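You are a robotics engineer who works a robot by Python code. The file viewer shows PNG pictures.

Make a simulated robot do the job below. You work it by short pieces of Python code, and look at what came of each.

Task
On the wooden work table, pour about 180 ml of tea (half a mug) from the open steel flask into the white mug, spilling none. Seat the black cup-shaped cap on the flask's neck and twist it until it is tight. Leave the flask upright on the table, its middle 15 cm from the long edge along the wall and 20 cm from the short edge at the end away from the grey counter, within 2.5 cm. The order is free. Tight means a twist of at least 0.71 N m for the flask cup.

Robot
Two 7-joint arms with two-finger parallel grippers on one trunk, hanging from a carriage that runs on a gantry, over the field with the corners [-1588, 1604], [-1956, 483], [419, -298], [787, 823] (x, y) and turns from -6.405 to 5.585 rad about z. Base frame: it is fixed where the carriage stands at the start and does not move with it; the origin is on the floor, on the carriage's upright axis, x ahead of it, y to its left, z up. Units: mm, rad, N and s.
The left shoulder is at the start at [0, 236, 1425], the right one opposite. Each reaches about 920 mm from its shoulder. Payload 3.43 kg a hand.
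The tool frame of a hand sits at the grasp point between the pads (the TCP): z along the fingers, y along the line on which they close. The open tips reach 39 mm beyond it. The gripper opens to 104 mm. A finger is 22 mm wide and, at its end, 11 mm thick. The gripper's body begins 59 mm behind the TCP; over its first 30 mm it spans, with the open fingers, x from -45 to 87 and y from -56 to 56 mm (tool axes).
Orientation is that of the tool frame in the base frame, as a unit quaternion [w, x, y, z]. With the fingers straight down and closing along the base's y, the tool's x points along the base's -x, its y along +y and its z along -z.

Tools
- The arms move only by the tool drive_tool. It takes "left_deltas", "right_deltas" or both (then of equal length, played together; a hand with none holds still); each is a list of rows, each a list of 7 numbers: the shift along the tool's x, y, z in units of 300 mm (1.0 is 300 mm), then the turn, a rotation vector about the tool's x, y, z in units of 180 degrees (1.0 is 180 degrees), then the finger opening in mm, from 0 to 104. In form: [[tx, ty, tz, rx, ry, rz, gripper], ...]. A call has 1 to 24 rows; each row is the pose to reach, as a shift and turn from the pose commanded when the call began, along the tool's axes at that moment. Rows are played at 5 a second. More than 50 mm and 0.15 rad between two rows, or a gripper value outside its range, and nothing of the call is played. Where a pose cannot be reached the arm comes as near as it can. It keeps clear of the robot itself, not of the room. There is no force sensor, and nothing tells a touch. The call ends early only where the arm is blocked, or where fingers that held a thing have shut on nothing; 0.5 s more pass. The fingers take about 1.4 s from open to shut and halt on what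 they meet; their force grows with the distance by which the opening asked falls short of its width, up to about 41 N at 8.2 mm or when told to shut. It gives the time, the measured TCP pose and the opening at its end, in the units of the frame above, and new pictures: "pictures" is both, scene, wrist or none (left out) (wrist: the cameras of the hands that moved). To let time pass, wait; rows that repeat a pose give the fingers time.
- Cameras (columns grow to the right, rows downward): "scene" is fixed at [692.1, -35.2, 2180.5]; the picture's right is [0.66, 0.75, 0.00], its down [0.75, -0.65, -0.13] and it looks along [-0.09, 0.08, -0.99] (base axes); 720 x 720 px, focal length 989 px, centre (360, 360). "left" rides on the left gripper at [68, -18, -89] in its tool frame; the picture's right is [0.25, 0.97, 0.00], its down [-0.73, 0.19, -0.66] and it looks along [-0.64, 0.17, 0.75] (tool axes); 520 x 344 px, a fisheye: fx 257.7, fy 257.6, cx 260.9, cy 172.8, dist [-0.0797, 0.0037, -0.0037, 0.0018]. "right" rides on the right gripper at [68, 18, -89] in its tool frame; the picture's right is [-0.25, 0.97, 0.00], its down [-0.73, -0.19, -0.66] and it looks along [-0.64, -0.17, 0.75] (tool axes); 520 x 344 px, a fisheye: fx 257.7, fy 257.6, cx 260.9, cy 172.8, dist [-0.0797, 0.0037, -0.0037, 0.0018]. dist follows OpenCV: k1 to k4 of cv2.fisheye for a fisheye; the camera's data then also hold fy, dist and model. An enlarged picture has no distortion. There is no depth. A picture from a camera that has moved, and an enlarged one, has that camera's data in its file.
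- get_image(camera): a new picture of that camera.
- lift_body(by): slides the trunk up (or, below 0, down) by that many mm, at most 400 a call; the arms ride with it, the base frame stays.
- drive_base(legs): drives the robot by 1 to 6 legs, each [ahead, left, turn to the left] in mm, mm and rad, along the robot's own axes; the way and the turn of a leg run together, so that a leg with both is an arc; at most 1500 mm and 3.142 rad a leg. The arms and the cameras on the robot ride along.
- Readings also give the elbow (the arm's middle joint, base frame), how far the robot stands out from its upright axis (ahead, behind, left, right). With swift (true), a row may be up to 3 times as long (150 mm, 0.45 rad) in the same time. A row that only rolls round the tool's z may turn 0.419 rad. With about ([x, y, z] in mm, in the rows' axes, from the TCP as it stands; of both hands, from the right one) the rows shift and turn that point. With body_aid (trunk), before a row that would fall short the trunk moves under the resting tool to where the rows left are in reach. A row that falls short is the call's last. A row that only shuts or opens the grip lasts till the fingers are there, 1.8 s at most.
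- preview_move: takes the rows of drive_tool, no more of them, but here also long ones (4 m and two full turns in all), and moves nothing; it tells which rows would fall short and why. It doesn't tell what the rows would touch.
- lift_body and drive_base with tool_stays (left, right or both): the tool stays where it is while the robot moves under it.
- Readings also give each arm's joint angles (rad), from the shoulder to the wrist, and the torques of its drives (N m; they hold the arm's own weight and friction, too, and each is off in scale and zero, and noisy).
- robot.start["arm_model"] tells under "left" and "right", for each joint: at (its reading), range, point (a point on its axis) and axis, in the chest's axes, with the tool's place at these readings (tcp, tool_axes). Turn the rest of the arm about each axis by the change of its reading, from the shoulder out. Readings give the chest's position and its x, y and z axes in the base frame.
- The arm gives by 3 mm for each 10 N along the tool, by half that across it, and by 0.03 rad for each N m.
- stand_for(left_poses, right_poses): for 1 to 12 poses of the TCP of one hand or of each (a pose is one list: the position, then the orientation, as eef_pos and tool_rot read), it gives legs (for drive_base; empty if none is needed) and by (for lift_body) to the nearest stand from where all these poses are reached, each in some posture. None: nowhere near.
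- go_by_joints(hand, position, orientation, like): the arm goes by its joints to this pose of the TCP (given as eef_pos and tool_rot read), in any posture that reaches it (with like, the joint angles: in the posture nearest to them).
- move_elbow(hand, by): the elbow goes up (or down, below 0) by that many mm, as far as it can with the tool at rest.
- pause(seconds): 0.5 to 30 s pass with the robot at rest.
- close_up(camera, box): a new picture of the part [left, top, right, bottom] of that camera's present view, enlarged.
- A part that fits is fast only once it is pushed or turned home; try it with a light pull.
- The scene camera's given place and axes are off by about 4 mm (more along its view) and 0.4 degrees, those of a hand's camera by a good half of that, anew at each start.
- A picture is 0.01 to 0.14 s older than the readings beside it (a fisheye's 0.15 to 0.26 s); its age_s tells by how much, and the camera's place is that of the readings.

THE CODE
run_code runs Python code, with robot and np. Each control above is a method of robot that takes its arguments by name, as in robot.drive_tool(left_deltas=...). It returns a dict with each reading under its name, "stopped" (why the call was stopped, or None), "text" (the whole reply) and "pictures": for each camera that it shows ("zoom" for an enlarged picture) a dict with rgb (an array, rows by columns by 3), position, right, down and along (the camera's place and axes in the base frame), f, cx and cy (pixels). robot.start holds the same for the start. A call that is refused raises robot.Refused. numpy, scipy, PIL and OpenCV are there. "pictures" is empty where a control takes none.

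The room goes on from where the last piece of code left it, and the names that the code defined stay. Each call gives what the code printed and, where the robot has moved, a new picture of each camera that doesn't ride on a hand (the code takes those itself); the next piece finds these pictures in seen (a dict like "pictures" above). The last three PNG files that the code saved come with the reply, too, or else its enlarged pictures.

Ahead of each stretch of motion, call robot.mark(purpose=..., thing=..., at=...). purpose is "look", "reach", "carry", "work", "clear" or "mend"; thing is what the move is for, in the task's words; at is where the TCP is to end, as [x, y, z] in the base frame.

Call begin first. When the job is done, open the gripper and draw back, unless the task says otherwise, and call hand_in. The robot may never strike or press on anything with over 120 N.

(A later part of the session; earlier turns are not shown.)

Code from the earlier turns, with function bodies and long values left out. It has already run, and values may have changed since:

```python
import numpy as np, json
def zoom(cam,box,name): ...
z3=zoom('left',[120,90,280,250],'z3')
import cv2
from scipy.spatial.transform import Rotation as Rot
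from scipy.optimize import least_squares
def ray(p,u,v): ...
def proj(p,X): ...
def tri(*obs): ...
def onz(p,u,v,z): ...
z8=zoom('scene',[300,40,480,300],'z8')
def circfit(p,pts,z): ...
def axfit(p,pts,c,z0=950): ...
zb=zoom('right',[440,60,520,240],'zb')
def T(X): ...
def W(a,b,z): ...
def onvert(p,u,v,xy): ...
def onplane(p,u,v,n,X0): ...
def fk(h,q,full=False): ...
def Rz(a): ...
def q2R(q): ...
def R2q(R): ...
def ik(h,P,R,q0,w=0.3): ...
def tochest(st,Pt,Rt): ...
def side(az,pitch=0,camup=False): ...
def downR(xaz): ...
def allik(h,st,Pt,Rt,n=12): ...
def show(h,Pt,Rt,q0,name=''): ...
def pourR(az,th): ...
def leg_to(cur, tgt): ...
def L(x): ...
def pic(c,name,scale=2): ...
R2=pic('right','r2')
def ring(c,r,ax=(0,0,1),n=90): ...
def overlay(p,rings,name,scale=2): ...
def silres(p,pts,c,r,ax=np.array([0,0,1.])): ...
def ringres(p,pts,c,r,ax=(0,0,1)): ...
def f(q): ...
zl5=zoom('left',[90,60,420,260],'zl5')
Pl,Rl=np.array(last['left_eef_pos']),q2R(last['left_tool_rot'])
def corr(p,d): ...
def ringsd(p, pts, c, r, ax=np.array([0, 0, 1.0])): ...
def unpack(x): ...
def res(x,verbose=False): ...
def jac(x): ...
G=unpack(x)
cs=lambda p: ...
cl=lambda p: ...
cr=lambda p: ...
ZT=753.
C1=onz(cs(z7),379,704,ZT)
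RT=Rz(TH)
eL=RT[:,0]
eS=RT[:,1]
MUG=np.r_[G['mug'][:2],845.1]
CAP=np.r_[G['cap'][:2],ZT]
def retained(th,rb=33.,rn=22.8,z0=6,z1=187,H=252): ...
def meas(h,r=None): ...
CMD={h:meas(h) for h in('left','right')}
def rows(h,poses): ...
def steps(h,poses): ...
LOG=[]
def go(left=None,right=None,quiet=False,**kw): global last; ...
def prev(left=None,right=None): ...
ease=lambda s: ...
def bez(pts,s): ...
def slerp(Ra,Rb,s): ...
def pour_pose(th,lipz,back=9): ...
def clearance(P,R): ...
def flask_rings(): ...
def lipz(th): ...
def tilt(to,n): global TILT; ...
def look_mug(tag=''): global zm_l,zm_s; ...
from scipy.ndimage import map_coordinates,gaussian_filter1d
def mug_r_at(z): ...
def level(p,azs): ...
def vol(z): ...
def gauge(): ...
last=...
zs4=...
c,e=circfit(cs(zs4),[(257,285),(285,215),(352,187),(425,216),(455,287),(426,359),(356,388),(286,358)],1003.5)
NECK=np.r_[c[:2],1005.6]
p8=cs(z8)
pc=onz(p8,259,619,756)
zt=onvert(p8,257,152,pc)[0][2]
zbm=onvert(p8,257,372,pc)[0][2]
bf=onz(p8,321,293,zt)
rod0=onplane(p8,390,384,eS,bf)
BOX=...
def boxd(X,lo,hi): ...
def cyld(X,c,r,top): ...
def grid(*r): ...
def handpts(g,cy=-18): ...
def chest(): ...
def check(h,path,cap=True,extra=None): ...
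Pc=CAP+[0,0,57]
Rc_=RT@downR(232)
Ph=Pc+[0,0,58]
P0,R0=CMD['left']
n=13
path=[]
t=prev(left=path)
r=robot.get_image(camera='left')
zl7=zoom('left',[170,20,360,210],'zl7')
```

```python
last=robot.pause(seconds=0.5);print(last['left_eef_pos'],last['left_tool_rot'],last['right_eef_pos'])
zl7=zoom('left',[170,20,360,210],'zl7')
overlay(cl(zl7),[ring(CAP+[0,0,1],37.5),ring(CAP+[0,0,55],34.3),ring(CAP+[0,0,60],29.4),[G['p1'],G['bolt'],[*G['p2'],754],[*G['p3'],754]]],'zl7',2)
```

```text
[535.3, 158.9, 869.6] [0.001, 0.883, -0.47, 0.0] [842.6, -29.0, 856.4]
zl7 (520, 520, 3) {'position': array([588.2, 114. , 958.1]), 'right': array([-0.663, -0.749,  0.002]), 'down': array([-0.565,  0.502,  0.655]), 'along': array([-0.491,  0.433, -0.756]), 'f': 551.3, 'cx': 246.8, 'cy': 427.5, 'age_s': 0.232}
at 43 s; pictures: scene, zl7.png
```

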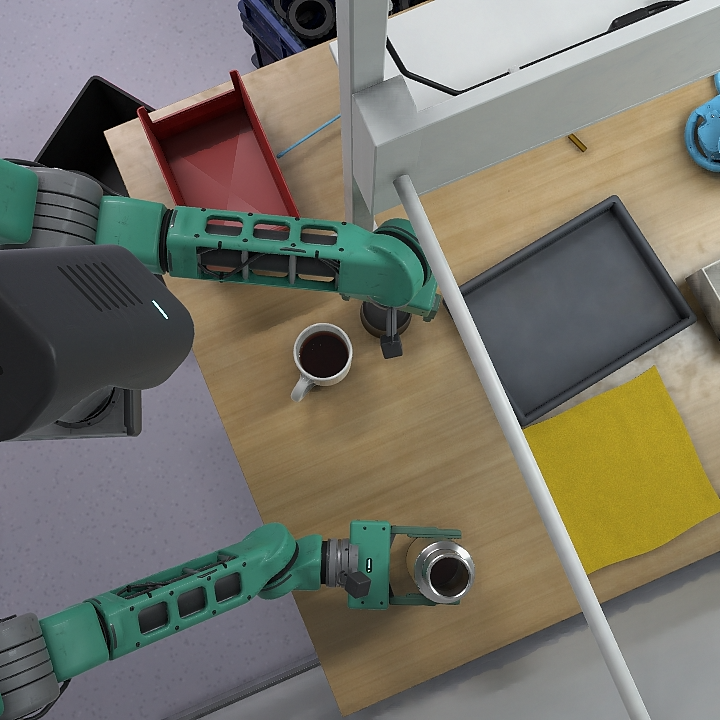

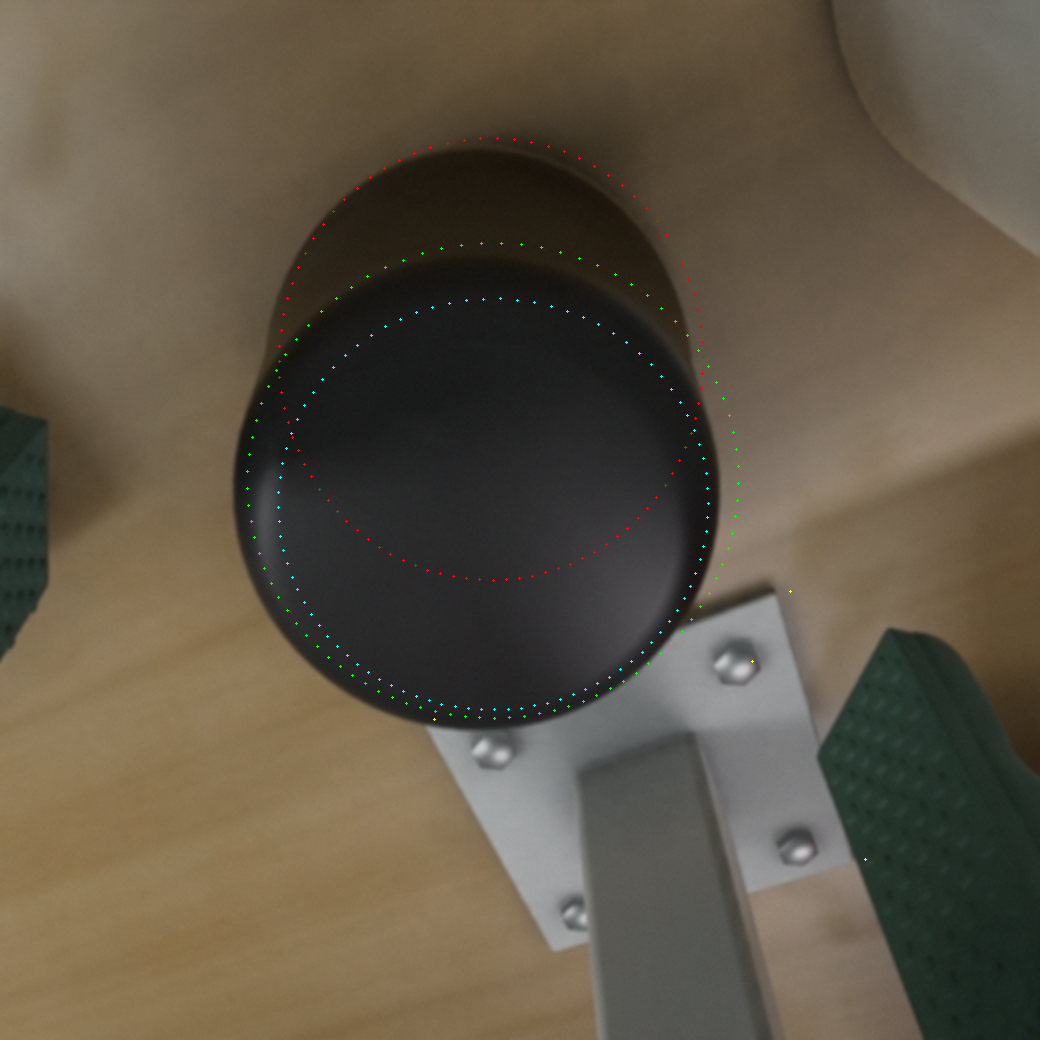

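```python
p=cl(zl7)
topp=np.array([(233,490),(255,590),(320,675),(400,720),(480,730),(580,711),(660,650),(705,570),(719,490)])/2
basep=np.array([(270,330),(300,245),(370,178),(478,149),(570,170),(650,245),(690,340)])/2
r=least_squares(lambda q:np.r_[ringsd(p,topp,[q[0],q[1],q[2]],29.4)-4.9,ringsd(p,basep,[q[0],q[1],q[3]],37.5)],[537,158,808,754],diff_step=1e-5);print(r.x,r.fun)
CAPL=np.r_[r.x[:2],r.x[2]-55]
offL=meas('left')[0]-CMD['left'][0]
Pc=np.r_[CAPL[:2],809]-offL*[0.7,0.7,0];P0=CMD['left'][0];print(Pc-P0)
path=[(P0+(Pc-P0)*[min(1,2*s),min(1,2*s),s],Rc_,g) for s,g in((0.25,100),(0.6,96),(0.87,92),(1,88))]+[(Pc,Rc_,0)]
robot.mark(purpose='reach',thing='black cup-shaped cap',at=L(Pc))
go(left=path);zl8=zoom('left',[130,20,420,310],'zl8')
overlay(cl(zl8),[ring(CAPL+[0,0,1],37.5),ring(CAPL+[0,0,55],34.3),ring(CAPL+[0,0,60],29.4)],'zl8',2)
```

```text
[537.393 160.485 808.066 754.619] [-0.216 -0.2    0.018  0.269 -0.077  0.331 -0.08  -0.403 -0.22  -0.149  0.234  0.085 -0.003  0.193 -0.245  0.426]
[  1.645   1.899 -59.   ]
left t 45.4 T [281.3 498.5 809.6] err [-0.   0.   0.6] [-0.004  0.    -0.   ] gap 72.2 
 q [-0.133, -0.243, 0.597, 1.045, 0.511, -1.681, 1.913] 
 tau [0.03, 10.5, 13.76, 9.42, 0.09, -0.34, -0.11] elbow [ -38.  676. 1123.]
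zl8 (520, 520, 3) {'position': array([589.4, 114.5, 899.6]), 'right': array([-0.662, -0.75 ,  0.004]), 'down': array([-0.565,  0.502,  0.655]), 'along': array([-0.493,  0.431, -0.755]), 'f': 311.1, 'cx': 223.2, 'cy': 280.8, 'age_s': 0.256}
at 45 s; pictures: scene, zl8.png
```

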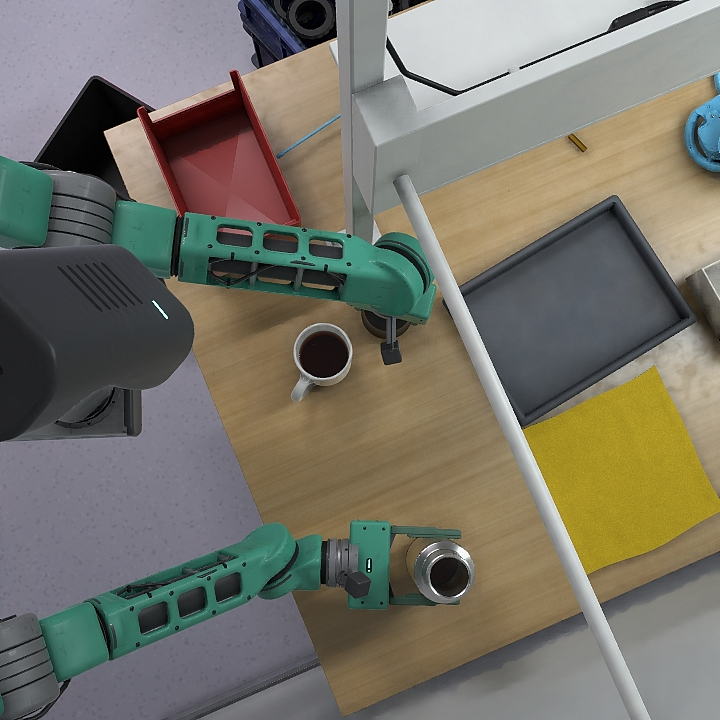

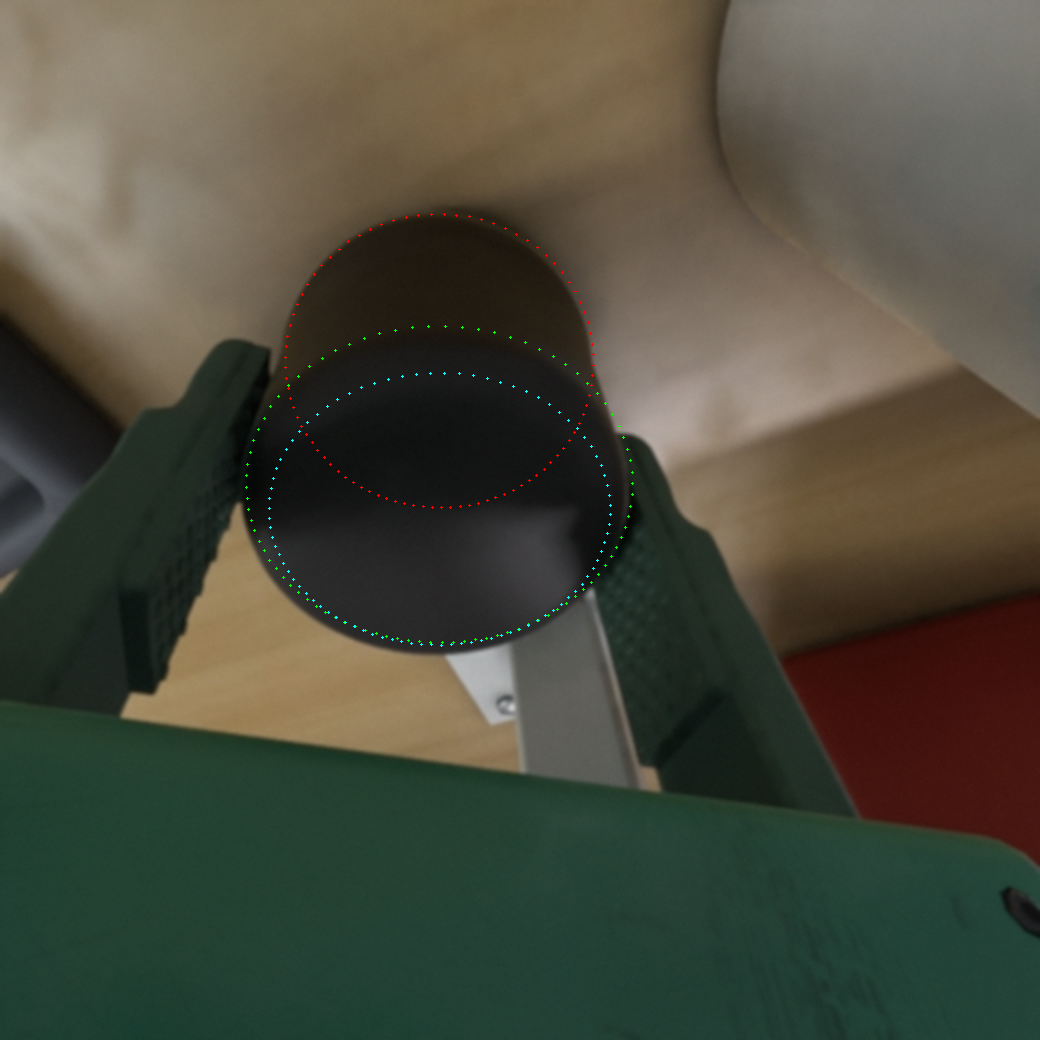

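```python
p=cl(zl8)
topp=np.array([(241,495),(262,565),(320,624),(380,648),(440,655),(520,638),(580,598),(615,550),(628,490)])/2
basep=np.array([(283,345),(305,283),(360,233),(435,213),(510,231),(562,280),(589,345)])/2
r=least_squares(lambda q:np.r_[ringsd(p,topp,[q[0],q[1],q[2]],29.4)-4.9,ringsd(p,basep,[q[0],q[1],q[3]],37.5)],[537,158,808,754],diff_step=1e-5);print(r.x,r.fun)
Pm,Rm=meas('left');cb=Rm.T@(np.r_[r.x[:2],ZT]-Pm);ca=Rm.T@np.array([0,0,1.]);print('cap base in tool',cb,ca)
zs6=zoom('scene',[380,520,520,660],'zs6')
Rh=Rz(np.radians(16))@Rm;Ph=NECK+[0,0,26]-Rh@cb
P0,R0=CMD['left'];n=17;path=[]
for i in range(n):
    s=(i+1)/n
    path.append((bez([P0,P0+[0,0,90],W(260,430,900),W(185,360,1060),W(195,240,1105),Ph],0.25*s+0.75*ease(s)),slerp(R0,Rh,ease(s)),0))
cappts=np.vstack([ring(cb,37.5,n=24),ring(cb,20,n=12)])
print(steps('left',path));check('left',path,False,cappts);t=prev(left=path)
```

```text
[537.876 161.31  808.822 752.925] [-0.275 -0.197  0.205  0.141  0.242  0.044 -0.283 -0.203 -0.137  0.082 -0.    -0.101  0.143  0.282 -0.201  0.276]
cap base in tool [-1.752 -0.556 56.593] [ 0.004  0.003 -1.   ]
zs6 (720, 720, 3) {'position': array([ 692.1,  -35.2, 2180.5]), 'right': array([0.658, 0.753, 0.   ]), 'down': array([ 0.747, -0.653, -0.125]), 'along': array([-0.094,  0.083, -0.992]), 'f': 5086.8, 'cx': -102.9, 'cy': -822.9, 'age_s': 0.072}
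[(10, 0.003), (14, 0.008), (17, 0.012), (21, 0.016), (26, 0.019), (32, 0.022), (38, 0.023), (43, 0.024), (46, 0.025), (46, 0.024), (44, 0.023), (40, 0.022), (35, 0.019), (29, 0.016), (23, 0.012), (17, 0.008), (10, 0.003)]
[281. 498. 819.] [-0.14 -0.26  0.61  1.06  0.52 -1.7   1.93] 0.0 {'post': 18, 'tray': 34, 'mug': 38}
[281. 496. 833.] [-0.14 -0.28  0.64  1.09  0.54 -1.75  1.96] 0.0 {'post': 20, 'beam': 64, 'tray': 37, 'mug': 37}
[279. 491. 849.] [-0.16 -0.31  0.68  1.12  0.56 -1.8   2.01] 0.0 {'post': 24, 'beam': 50, 'tray': 44, 'mug': 34}
[275. 483. 868.] [-0.18 -0.33  0.72  1.15  0.59 -1.86  2.08] 0.0 {'post': 32, 'beam': 38, 'tray': 56, 'mug': 26}
[268. 469. 889.] [-0.21 -0.35  0.77  1.17  0.62 -1.93  2.17] 0.0 {'post': 45, 'beam': 30, 'mug': 15}
[259. 450. 913.] [-0.26 -0.37  0.82  1.18  0.66 -2.    2.28] 0.0 {'post': 62, 'beam': 32, 'mug': 18}
[247. 426. 940.] [-0.32 -0.38  0.88  1.19  0.71 -2.08  2.41] 0.0 {'beam': 47, 'rod': 54, 'mug': 40}
[235. 398. 970.] [-0.39 -0.37  0.95  1.17  0.76 -2.17  2.55] 0.0 {'rod': 34}
[ 222.  366. 1000.] [-0.46 -0.34  1.02  1.12  0.81 -2.26  2.7 ] 0.0 {'rod': 22}
[ 212.  332. 1029.] [-0.53 -0.27  1.07  1.04  0.86 -2.33  2.84] 0.0 {'rod': 23}
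[ 204.  296. 1054.] [-0.59 -0.17  1.1   0.94  0.9  -2.37  2.95] 0.0 {'rod': 30}
[ 200.  261. 1072.] [-0.63 -0.07  1.15  0.77  0.88 -2.35  3.  ] 0.0 {'rod': 35, 'neck': 49}
[ 198.  228. 1084.] [-0.67  0.05  1.21  0.54  0.83 -2.27  3.  ] 0.0 {'rod': 37, 'neck': 27}
[ 198.  199. 1090.] [-0.69  0.19  1.18  0.4   0.78 -2.21  3.  ] 0.0 {'rod': 37, 'neck': 28}
[ 198.  176. 1091.] [-0.71  0.32  1.09  0.32  0.75 -2.16  3.  ] 0.0 {'rod': 36, 'neck': 29}
[ 199.  159. 1090.] [-0.72  0.42  1.    0.29  0.73 -2.12  3.  ] 0.0 {'rod': 35, 'neck': 27}
[ 200.  149. 1088.] [-0.73  0.48  0.94  0.27  0.72 -2.09  3.  ] 0.0 {'rod': 34, 'wall': 67, 'neck': 26}
every row is in reach
at 45 s; pictures: scene, zs6.png
```

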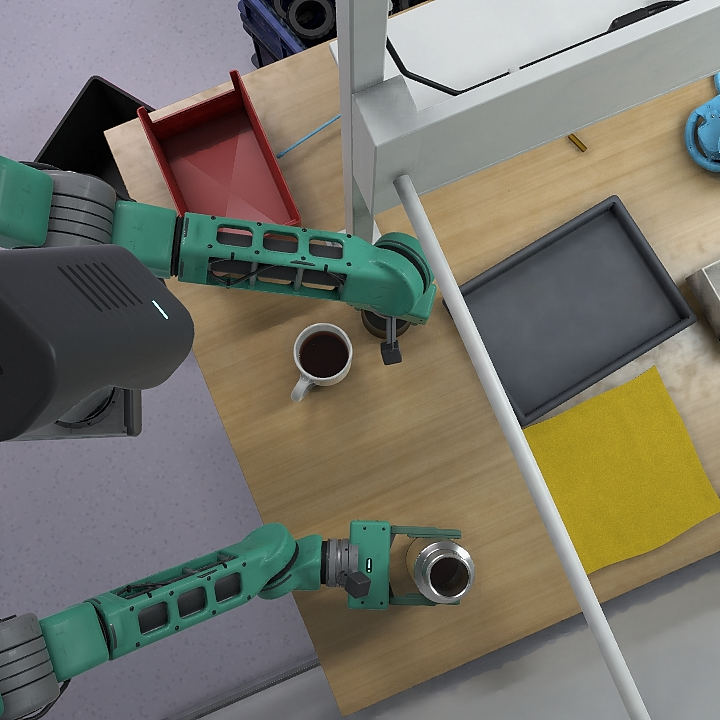

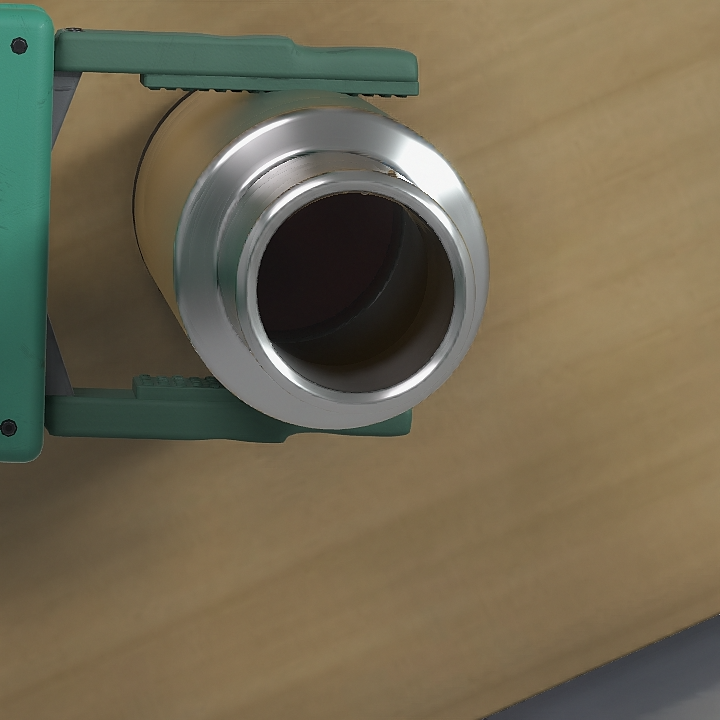

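```python
c,e=circfit(cs(zs6),[(257,289.5),(285,219.5),(352,191.5),(425,220.5),(455,291.5),(426,363.5),(356,392.5),(286,362.5)],1003.5);NECK=np.r_[c[:2],1005.6];print(T(NECK))
Rh=Rz(np.radians(11))@Rm;Ph=NECK+[0,0,24]-Rh@cb
P0,R0=CMD['left'];n=18;path=[]
for i in range(n):
    s=(i+1)/n
    path.append((bez([P0,P0+[0,0,80],W(295,400,880),W(160,350,990),W(190,250,1110),Ph],0.15*s+0.85*ease(s)),slerp(R0,Rh,ease(s)),0))
print(steps('left',path));check('left',path,False,cappts);t=prev(left=path)
if t=='every row is in reach' and max(s[0] for s in steps('left',path))<50:
    robot.mark(purpose='carry',thing='black cup-shaped cap',at=L(Ph-[0,0,70]))
    go(left=path);last=robot.pause(seconds=0.5)
    zl9=zoom('left',[170,20,360,210],'zl9');zs7=zoom('scene',[360,500,560,700],'zs7')
    P,R=meas('left')
    overlay(cl(zl9),[ring(P+R@cb,37.5,R@ca),ring(NECK-[0,0,2],27.2),ring(NECK-[0,0,64],38),ring(NECK-[0,0,2],22.6)],'zl9',2)
```

```text
[ 200.487  148.871 1005.6  ]
[(6, 0.002), (11, 0.005), (14, 0.008), (17, 0.01), (21, 0.012), (26, 0.014), (32, 0.015), (38, 0.016), (42, 0.016), (45, 0.016), (45, 0.016), (42, 0.015), (38, 0.014), (33, 0.012), (27, 0.01), (21, 0.008), (15, 0.005), (8, 0.002)]
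[281. 498. 815.] [-0.14 -0.25  0.61  1.06  0.51 -1.69  1.93] 0.0 {'post': 18, 'tray': 34, 'mug': 38}
[281. 497. 826.] [-0.14 -0.27  0.63  1.08  0.53 -1.73  1.95] 0.0 {'post': 19, 'beam': 69, 'tray': 34, 'mug': 38}
[281. 492. 839.] [-0.15 -0.28  0.65  1.09  0.55 -1.77  1.99] 0.0 {'post': 23, 'beam': 59, 'tray': 39, 'mug': 36}
[280. 483. 853.] [-0.17 -0.29  0.68  1.11  0.57 -1.81  2.04] 0.0 {'post': 30, 'beam': 49, 'tray': 44, 'mug': 31}
[277. 468. 868.] [-0.2  -0.29  0.71  1.11  0.59 -1.86  2.1 ] 0.0 {'post': 41, 'beam': 42, 'tray': 54, 'mug': 23}
[271. 450. 885.] [-0.25 -0.3   0.75  1.12  0.62 -1.91  2.18] 0.0 {'post': 57, 'beam': 41, 'mug': 14}
[260. 426. 905.] [-0.31 -0.3   0.79  1.12  0.65 -1.97  2.29] 0.0 {'beam': 49, 'mug': 24}
[246. 400. 929.] [-0.37 -0.3   0.84  1.12  0.68 -2.04  2.41] 0.0 {'beam': 66, 'rod': 65, 'mug': 38}
[231. 372. 956.] [-0.44 -0.29  0.9   1.11  0.73 -2.12  2.54] 0.0 {'rod': 47, 'mug': 67}
[216. 341. 986.] [-0.51 -0.26  0.96  1.07  0.78 -2.2   2.67] 0.0 {'rod': 35}
[ 204.  310. 1015.] [-0.57 -0.21  1.01  1.01  0.83 -2.27  2.79] 0.0 {'rod': 33}
[ 196.  278. 1042.] [-0.62 -0.12  1.04  0.92  0.86 -2.33  2.89] 0.0 {'rod': 38, 'neck': 66}
[ 193.  247. 1064.] [-0.66 -0.    1.03  0.82  0.88 -2.36  2.96] 0.0 {'rod': 41, 'neck': 35}
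[ 193.  218. 1079.] [-0.68  0.13  0.99  0.73  0.88 -2.35  3.  ] 0.0 {'rod': 41, 'neck': 18}
[ 195.  192. 1087.] [-0.7   0.25  0.94  0.63  0.85 -2.31  3.  ] 0.0 {'rod': 39, 'neck': 24}
[ 197.  171. 1089.] [-0.72  0.37  0.87  0.57  0.82 -2.27  3.  ] 0.0 {'rod': 37, 'neck': 27}
[ 199.  156. 1088.] [-0.73  0.45  0.8   0.53  0.8  -2.23  2.98] 0.0 {'rod': 36, 'neck': 25}
[ 199.  148. 1086.] [-0.73  0.5   0.76  0.51  0.78 -2.2   2.97] 0.0 {'rod': 35, 'wall': 66, 'neck': 24}
every row is in reach
left t 49.4 T [ 200.1  148.7 1087.2] err [-0.8  0.9  1. ] [-0.005 -0.002  0.002] gap 72.2 
 q [-0.724, 0.497, 0.749, 0.524, 0.791, -2.206, 2.974] 
 tau [-0.02, 21.45, 17.59, 10.24, -0.01, -0.19, -0.17] elbow [  31.  483. 1264.]
zl9 (520, 520, 3) {'position': array([ 906. ,  -60.9, 1174.9]), 'right': array([-0.503, -0.864,  0.007]), 'down': array([-0.654,  0.386,  0.651]), 'along': array([-0.565,  0.323, -0.759]), 'f': 551.3, 'cx': 246.8, 'cy': 427.5, 'age_s': 0.234}
zs7 (720, 720, 3) {'position': array([ 692.1,  -35.2, 2180.5]), 'right': array([0.658, 0.753, 0.   ]), 'down': array([ 0.747, -0.653, -0.125]), 'along': array([-0.094,  0.083, -0.992]), 'f': 3560.7, 'cx': 0.0, 'cy': -504.0, 'age_s': 0.116}
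at 50 s; pictures: scene, zs7.png, zl9.png
```

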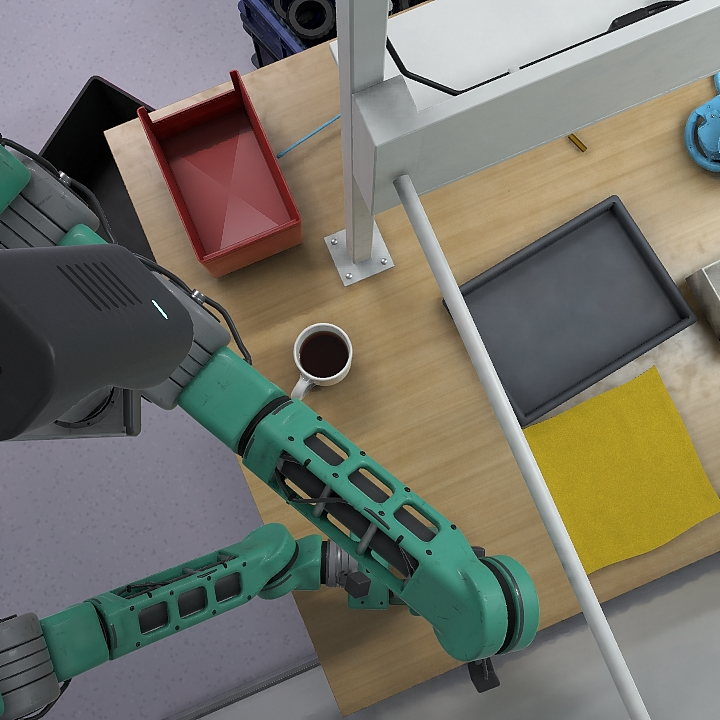

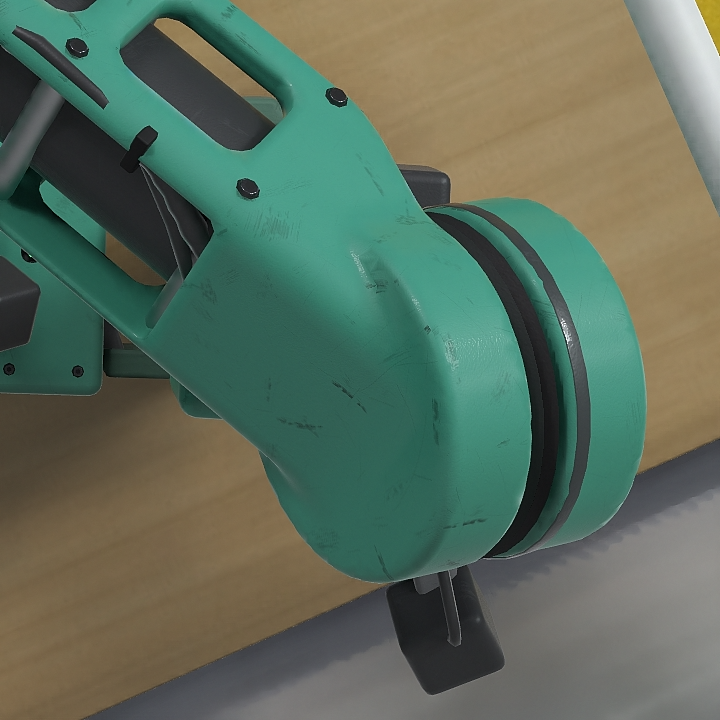

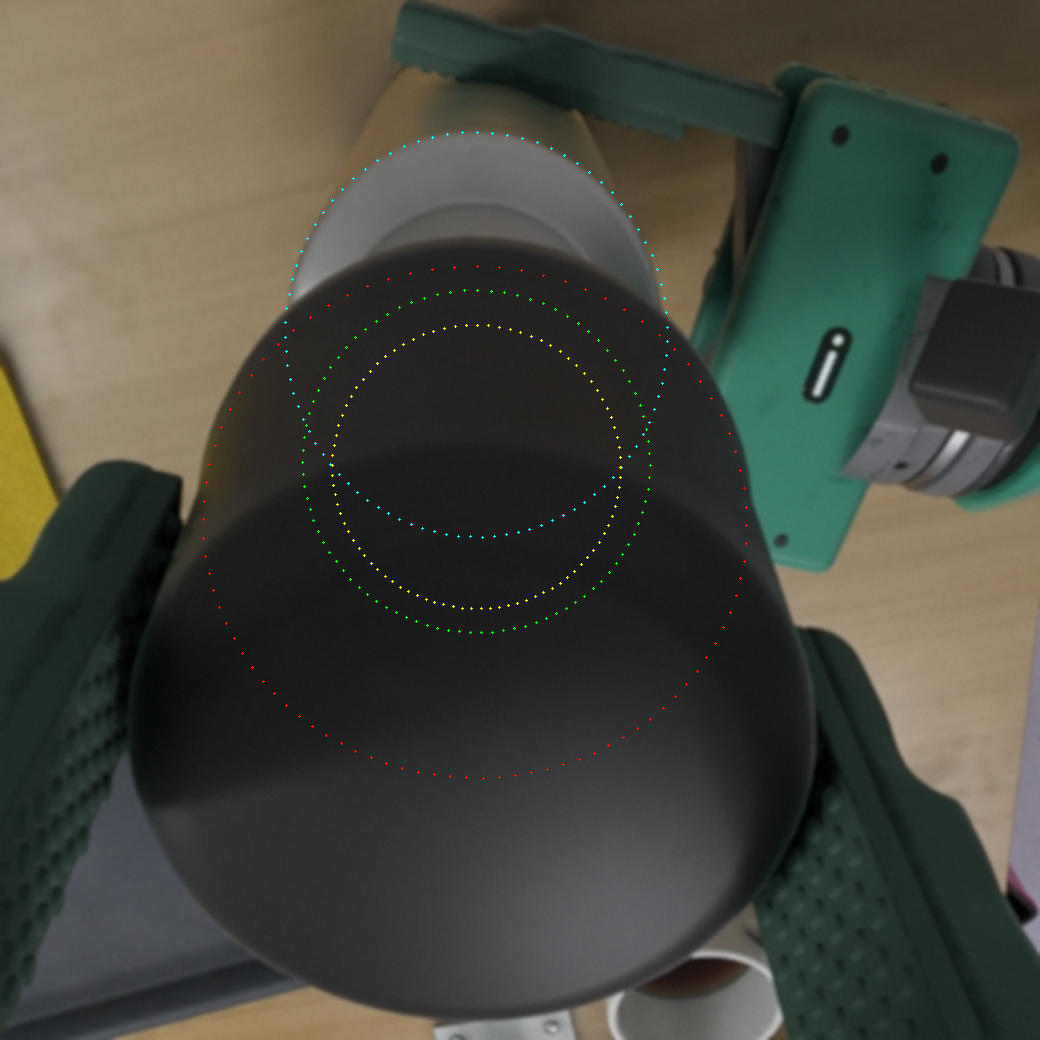

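```python
def refine(p,pts,cen,w=6):
    img=cv2.GaussianBlur(p['rgb'].astype(np.float32),(0,0),1.0);out=[]
    for uv in pts:
        d=np.array(uv)-cen;d/=np.linalg.norm(d);t=np.arange(-w,w,0.1);X=np.array(uv)+t[:,None]*d
        v=np.stack([map_coordinates(img[:,:,k],[X[:,1],X[:,0]],order=1) for k in range(3)],1)
        g=np.linalg.norm(gaussian_filter1d(v,6,axis=0,order=1),axis=1);out.append(X[g.argmax()]+0.5)
    return np.array(out)
def capfit(p,topp,basep,P,R):
    def f(q):
        b=P+R@q[:3];ax=np.array([q[3],q[4],-1.]);ax=R@ax/np.linalg.norm(ax)
        return np.r_[ringsd(p,topp,b+55*ax,29.4,ax)-4.9,ringsd(p,basep,b+0.5*ax,37.5,ax)]
    r=least_squares(f,[-1.7,-.5,56.6,0.01,0.01],diff_step=1e-3,x_scale=[1,1,1,.02,.02]);print(r.x,np.abs(r.fun).max());return r.x
t8=refine(zl8,np.array([(262,565),(320,624),(380,648),(440,655),(520,638),(580,598),(628,490),(241,495)])/2,np.array([217,245.]),3)
b8=refine(zl8,np.array([(283,345),(305,283),(360,233),(435,213),(510,231),(562,280),(589,345)])/2,np.array([217,180.]),3)
capfit(cl(zl8),t8,b8,Pm,Rm)
t9=refine(zl9,np.array([(129,720),(150,815),(210,915),(300,985),(380,1012),(460,1019),(560,1007),(650,975),(740,908),(790,830),(815,715)])/2,np.array([236,365.]),4)
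b9=refine(zl9,np.array([(202,475),(220,400),(260,330),(330,270),(400,245),(475,237),(550,247),(620,277),(690,338),(730,405),(748,475)])/2,np.array([237,250.]),4)
P,R=meas('left');q=capfit(cl(zl9),t9,b9,P,R)
s9=refine(zl9,np.array([(288,290),(310,225),(360,168),(420,139),(476,131),(540,142),(600,178),(645,240),(663,300)])/2,np.array([238,167.]),3)
print(circfit(cl(zl9),s9,941),NECK)
n9=refine(zl9,np.array([(380,240),(420,213),(476,202),(535,214),(578,246)])/2,np.array([238,167.]),3);print(circfit(cl(zl9),n9,945))
zl10=zoom('left',[130,20,420,310],'zl10');overlay(zl10,[],'zl10',2)
zm=zoom('scene',[280,270,420,410],'zm');overlay(cs(zm),[ring(MUG-[0,0,2],39.9)],'zm',1)
```

```text
[-1.854 -0.495 56.111 -0.012  0.013] 0.29678576669245743
[ 0.836 -1.351 58.139 -0.021  0.015] 0.8193756021645751
(array([846.399, -25.504,  37.299]), np.float64(0.41144230913729984)) [ 845.799  -25.357 1005.6  ]
(array([845.741, -24.737,  27.989]), np.float64(0.08436956701908471))
zl10 (520, 520, 3) {'position': array([ 906. ,  -60.9, 1174.9]), 'right': array([-0.503, -0.864,  0.007]), 'down': array([-0.654,  0.386,  0.651]), 'along': array([-0.565,  0.323, -0.759]), 'f': 311.1, 'cx': 223.2, 'cy': 280.8, 'age_s': 0.234}
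zm (720, 720, 3) {'position': array([ 692.1,  -35.2, 2180.5]), 'right': array([0.658, 0.753, 0.   ]), 'down': array([ 0.747, -0.653, -0.125]), 'along': array([-0.094,  0.083, -0.992]), 'f': 5086.8, 'cx': 411.4, 'cy': 462.9, 'age_s': 0.116}
at 50 s; pictures: zl10.png, zm.png
```

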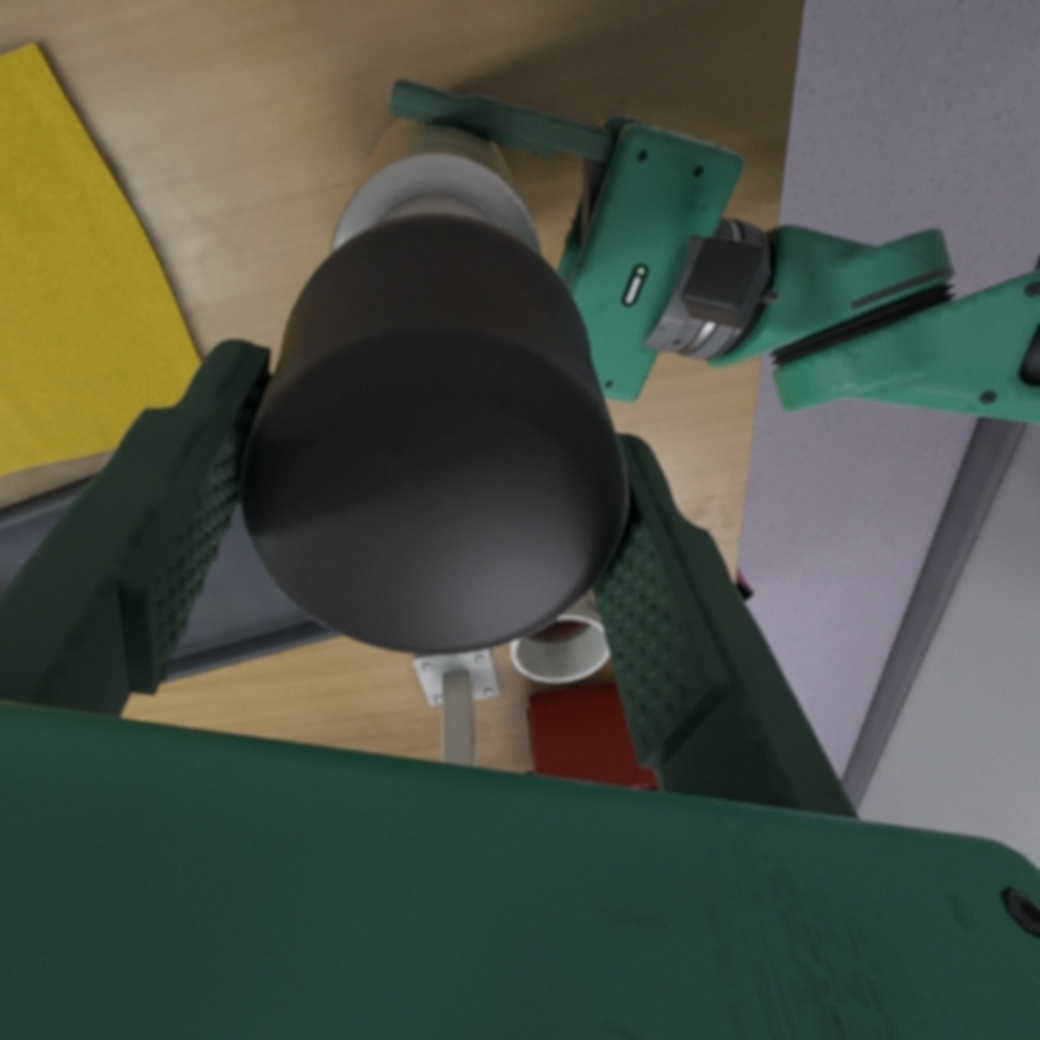

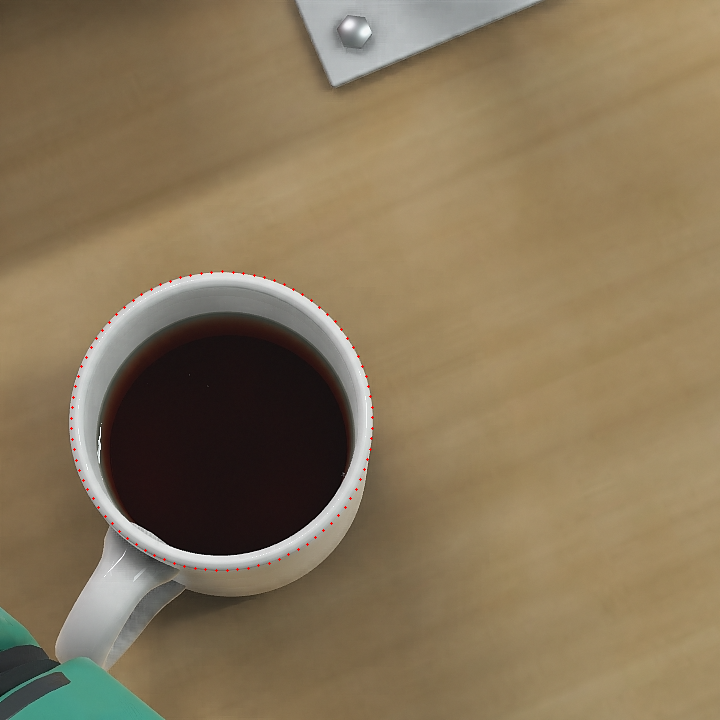

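```python
def intool(p,P,R):
    q=dict(p);q['position']=R.T@(p['position']-P)
    for k in('right','down','along'):q[k]=R.T@p[k]
    return q
for nm,p,PP,RR in [('start',z3,np.array(robot.start['left_eef_pos']),q2R(robot.start['left_tool_rot'])),('zl5',zl5,Pl,Rl),('zl7',zl7,np.array([535.3,158.9,869.6]),q2R([0.001,0.883,-0.47,0])),('zl8',zl8,Pm,Rm),('zl9',zl9,P,R)]:
    k=intool(p,PP,RR);print(nm,k['position'],k['along'],k['right'])
CT=intool(cl(zl5),Pl,Rl)
def toolcam(p):
    q=dict(p)
    for k in('position','right','down','along'):q[k]=CT[k]
    return q
I=np.eye(3);O=np.zeros(3)
qa=capfit(toolcam(zl8),t8,b8,O,I);qb=capfit(toolcam(zl9),t9,b9,O,I)
up=R.T@np.array([0,0,1.])
r=least_squares(lambda q:ringsd(toolcam(zl9),s9,q,35,up)-3,[0.5,0.5,146],diff_step=1e-3);print('shoulder in tool',r.x,r.fun, 'up',up)
r=least_squares(lambda q:ringsd(toolcam(zl9),s9,[q[0],q[1],P[2]-941.5],35,up)-3,[0.5,0.5],diff_step=1e-3);print('shoulder in tool',r.x,r.fun)
print('neck by readings',R.T@(NECK-P))
print(P+R@q[:3],NECK)
```

```text
start [ 69.489 -18.214 -87.303] [-0.634  0.169  0.755] [ 0.256  0.967 -0.002]
zl5 [ 69.502 -16.376 -89.611] [-0.637  0.166  0.753] [ 0.251  0.968 -0.001]
zl7 [ 66.872 -18.651 -88.47 ] [-0.634  0.164  0.755] [0.251 0.968 0.   ]
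zl8 [ 66.387 -16.775 -89.802] [-0.636  0.166  0.754] [ 0.252  0.968 -0.   ]
zl9 [ 68.448 -17.351 -87.404] [-0.635  0.166  0.755] [0.254 0.967 0.001]
[ 1.19  -0.079 56.267 -0.012  0.012] 0.29678771429621215
[ 1.594 -0.269 55.783 -0.019  0.013] 0.8193858983325217
shoulder in tool [ -1.439   0.019 147.979] [-0.298  0.424 -0.01  -0.074 -0.071 -0.038  0.02  -0.003  0.04 ] up [ 0.009  0.005 -1.   ]
shoulder in tool [-1.202 -0.036] [-0.551  0.309  0.004  0.009  0.032  0.045  0.031 -0.119 -0.21 ]
neck by readings [-0.731 -0.87  81.393]
[ 847.19   -25.897 1028.865] [ 845.799  -25.357 1005.6  ]
at 50 s; pictures: none, as the robot has not moved
```

```python
cb=np.array([1.2,-0.15,56.3])
P0,R0=CMD['left']
axis_pt=P0+R0@np.array([-0.4,0.4,56.3])      # flask axis in commanded coordinates
Rs=R0@Rot.from_rotvec(np.cross([0.004,0.003,-1],[0.008,0.0045,-1])).as_matrix()
def cap_pose(zb,turn=0,g=0):
    R=Rz(-turn)@Rs;return (np.r_[axis_pt[:2],zb]-R@cb,R,g)
z0=axis_pt[2];print(z0)
robot.mark(purpose='carry',thing='black cup-shaped cap',at=L(cap_pose(950)[0]))
go(left=[cap_pose(z) for z in (z0-5,z0-13,z0-21,z0-29,z0-37,985)])
dz=meas('left')[0][2]-CMD['left'][0][2]
if dz<3.5:
    go(left=[cap_pose(z) for z in (977,969,962,958)])
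print(last['right_eef_pos'])
zl11=zoom('left',[130,20,420,310],'zl11');R4=pic('right','r4')
```

```text
1029.9001413160584
left t 51.6 T [ 200.2  149.6 1041.1] err [-0.2  0.8 -0.2] [ 0.002 -0.004  0.002] gap 72.2 
 q [-0.728, 0.492, 0.665, 0.527, 0.702, -2.075, 2.897] 
 tau [0.21, 22.1, 17.47, 9.9, 0.1, -0.15, -0.16] elbow [  23.  489. 1251.]
left t 52.8 T [ 200.4  149.1 1013.7] err [ 0.3  0.8 -0.6] [ 0.002 -0.004  0.002] gap 72.2 
 q [-0.728, 0.506, 0.609, 0.517, 0.658, -1.997, 2.854] 
 tau [0.31, 21.76, 17.58, 10.23, -0.01, -0.24, -0.16] elbow [  29.  483. 1245.]
[842.5, -28.9, 856.4]
zl11 (520, 520, 3) {'position': array([ 905. ,  -61.3, 1103.9]), 'right': array([-0.506, -0.863, -0.003]), 'down': array([-0.651,  0.38 ,  0.657]), 'along': array([-0.566,  0.334, -0.754]), 'f': 311.1, 'cx': 223.2, 'cy': 280.8, 'age_s': 0.224}
at 53 s; pictures: scene, zl11.png, r4.png
```

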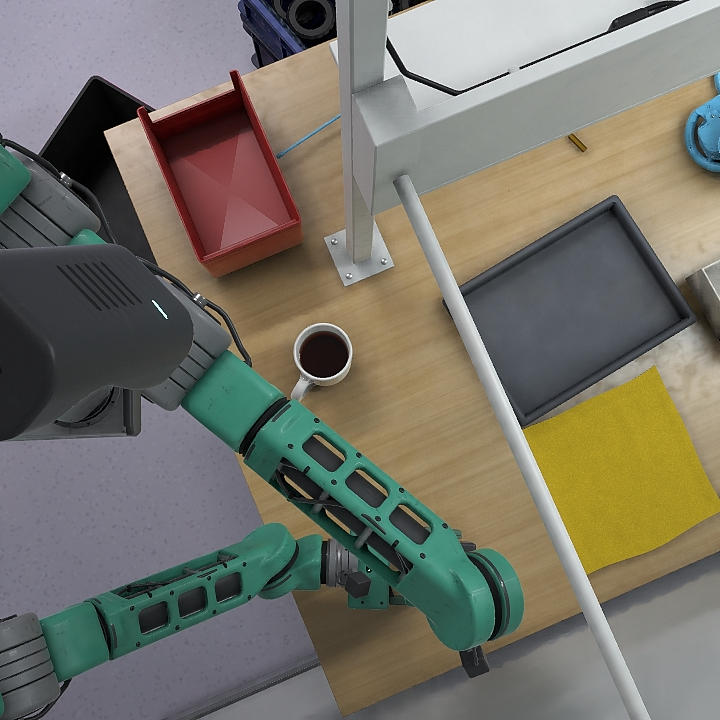

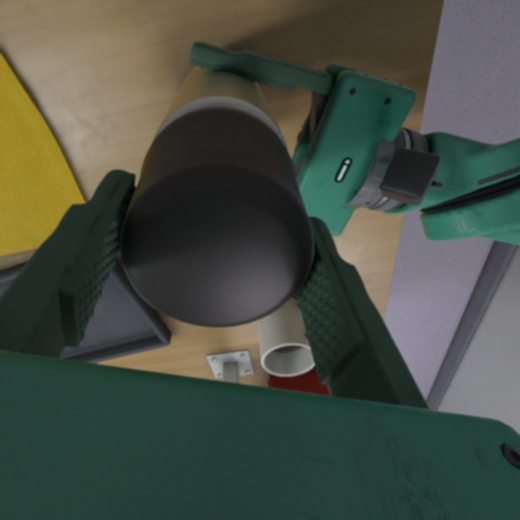

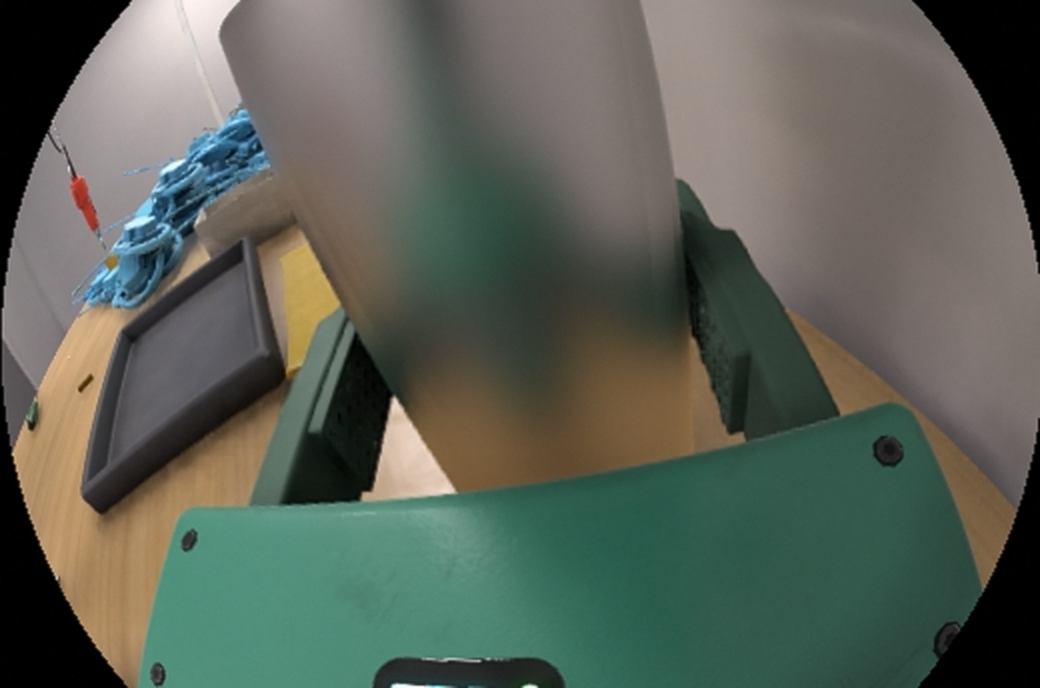

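```python
TAU0=np.mean([LOG[-1]['left_joint torques'],LOG[-2]['left_joint torques']],0)
def wrench(h='left',tau0=None):
    tau0=TAU0 if tau0 is None else tau0
    P,R,pts,axs=fk(h,last[h+'_joint angles'],True);J=np.c_[np.cross(axs,P-pts)/1000,axs]
    d=np.array(last[h+'_joint torques'])-tau0;w=1/np.array([.3,.4,.4,.3,.06,.06,.03])
    A=np.vstack([J*w[:,None],np.diag([1/20,1/20,1/40,1/.5,1/.5,1/3])]);x=np.linalg.lstsq(A,np.r_[d*w,np.zeros(6)],rcond=None)[0]
    print('force/torque by hand (chest axes)',x.round(2));return x
ZB=949
go(left=[cap_pose(z) for z in (954,951,ZB)]);w=wrench()
if w[2]>-4:
    ZB=945;go(left=[cap_pose(z) for z in (947,ZB)]);w=wrench()
zl11=zoom('left',[130,20,420,310],'zl11')
```

```text
left t 53.5 T [ 200.3  147.8 1013.2] err [1.6 0.3 7.9] [-0.004  0.003 -0.001] gap 72.2 
 q [-0.726, 0.524, 0.595, 0.503, 0.66, -1.99, 2.848] 
 tau [0.24, 17.29, 13.05, 7.27, -0.17, 0.45, -0.08] elbow [  28.  482. 1244.]
force/torque by hand (chest axes) [  3.35  -3.13 -10.56   0.14  -0.19   0.08]
zl11 (520, 520, 3) {'position': array([ 906.1,  -59.7, 1102.2]), 'right': array([-0.503, -0.864,  0.005]), 'down': array([-0.649,  0.382,  0.658]), 'along': array([-0.57 ,  0.328, -0.753]), 'f': 311.1, 'cx': 223.2, 'cy': 280.8, 'age_s': 0.224}
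at 54 s; pictures: scene, zl11.png
```

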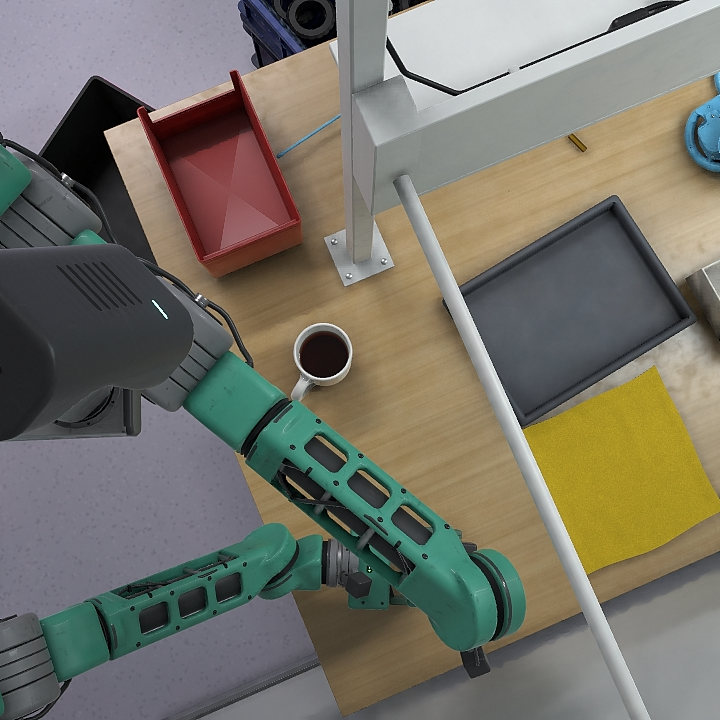

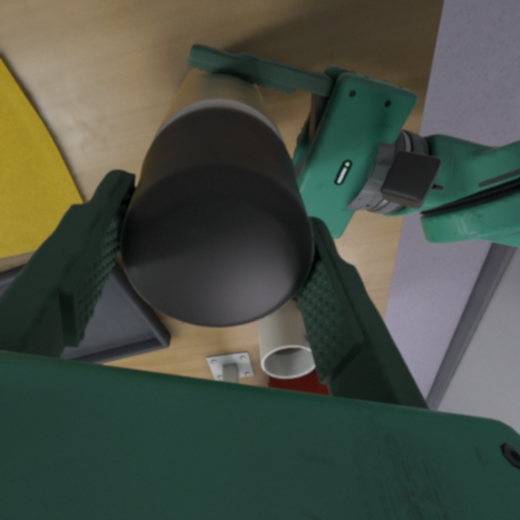

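```python
TURN=0.
def twist(d,step=0.3,zb=None):
    global TURN,ZB
    zb=ZB if zb is None else zb
    for stp in (step,0.148):
        n=int(np.ceil(abs(d)/stp-1e-6));path=[cap_pose(ZB+(zb-ZB)*(i+1)/n,TURN+d*(i+1)/n) for i in range(n)]
        try:
            robot.mark(purpose='work',thing='black cup-shaped cap',at=L(path[-1][0]));go(left=path);break
        except robot.Refused as e:print('refused',e)
    TURN+=d;ZB=zb;w=wrench();print('turn',round(np.degrees(TURN)),'right',last['right_eef_pos'],last['right_joint torques']);return -(last['left_joint torques'][6]+0.15)
tq=twist(2.7);print(tq)
zl12=zoom('left',[130,20,420,310],'zl12')
```

```text
left t 55.8 T [ 200.4  147.  1011.8] err [0.4 1.3 6.5] [0.002 0.006 0.005] gap 72.2 
 q [-0.731, 0.578, 0.401, 0.693, 0.695, -2.066, 0.197] 
 tau [-0.47, 17.7, 13.94, 7.99, 0.16, 0.55, -0.24] elbow [  26.  484. 1225.]
force/torque by hand (chest axes) [ 1.62 -2.82 -9.06 -0.19 -0.38 -0.08]
turn 155 right [841.3, -30.2, 857.8] [-2.11, 7.35, 10.63, 9.82, -0.44, 1.6, -0.04]
0.09
zl12 (520, 520, 3) {'position': array([ 778.6,  -19. , 1101. ]), 'right': array([0.085, 0.996, 0.004]), 'down': array([ 0.755, -0.067,  0.653]), 'along': array([ 0.651, -0.053, -0.758]), 'f': 311.1, 'cx': 223.2, 'cy': 280.8, 'age_s': 0.242}
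at 56 s; pictures: scene, zl12.png
```

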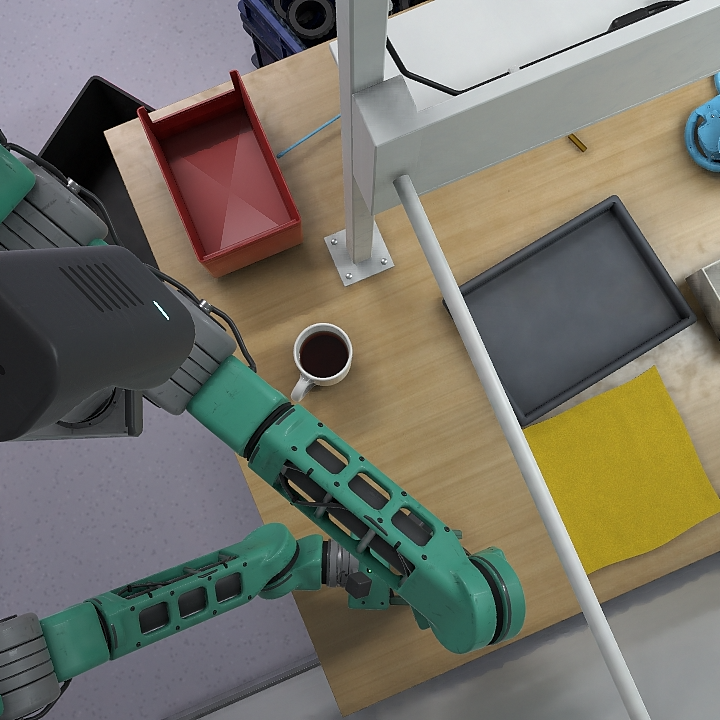

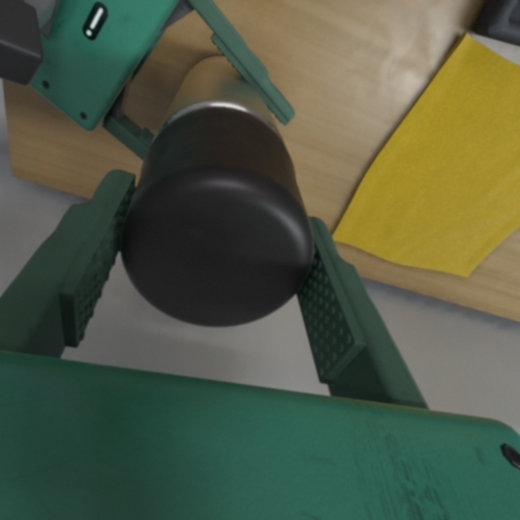

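```python
for d in (1.9,0.62,0.6):
    tq=twist(d,0.32);print('torque',tq)
    if tq>0.35:break
print([l for l in last['text'].split('\n') if 'allow' in l])
zl12=zoom('left',[130,20,420,310],'zl12')
```

```text
left t 57.4 T [ 199.1  148.1 1009.8] err [0.7 1.1 4.5] [ 0.003 -0.003  0.007] gap 72.2 
 q [-0.731, 0.592, 0.297, 0.812, 0.714, -2.098, -1.682] 
 tau [-1.23, 17.98, 14.22, 8.22, 0.61, 0.13, -0.22] elbow [  25.  486. 1215.]
force/torque by hand (chest axes) [-2.53 -0.85 -5.83 -0.27 -0.21 -0.06]
turn 264 right [840.9, -30.5, 857.8] [-1.84, 7.85, 10.9, 10.3, -0.57, 1.89, 0.09]
torque 0.07
left t 58.2 T [ 199.   149.4 1009.8] err [-0.2  0.8  4.5] [ 0.004 -0.006  0.004] gap 72.2 
 q [-0.73, 0.6, 0.264, 0.845, 0.721, -2.107, -2.302] 
 tau [-1.01, 19.04, 14.61, 8.29, 0.27, -0.11, -0.23] elbow [  24.  485. 1210.]
force/torque by hand (chest axes) [-1.13 -1.55 -4.97  0.17 -0.1  -0.07]
turn 299 right [841.2, -31.2, 856.2] [-1.85, 7.6, 10.99, 10.62, -0.23, 1.98, 0.07]
torque 0.08000000000000002
left t 59.1 T [ 201.   149.1 1009.3] err [0.8 1.9 4. ] [-0.001 -0.     0.008] gap 72.2 
 q [-0.728, 0.621, 0.227, 0.859, 0.726, -2.112, -2.899] 
 tau [-0.46, 18.74, 14.48, 8.38, 0.22, -0.2, -0.28] elbow [  27.  485. 1210.]
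force/torque by hand (chest axes) [-1.23 -0.19 -4.92 -0.04 -0.11 -0.12]
turn 333 right [841.5, -30.9, 856.1] [-2.38, 8.1, 10.48, 10.05, -0.29, 1.88, 0.12]
torque 0.13000000000000003
["left joints allow a turn about the tool's z of: [0.0, -5.934]"]
zl12 (520, 520, 3) {'position': array([ 915.4,  -29.5, 1098.2]), 'right': array([-0.061, -0.998,  0.003]), 'down': array([-0.753,  0.048,  0.656]), 'along': array([-0.655,  0.038, -0.755]), 'f': 311.1, 'cx': 223.2, 'cy': 280.8, 'age_s': 0.226}
at 59 s; pictures: scene, zl12.png
```

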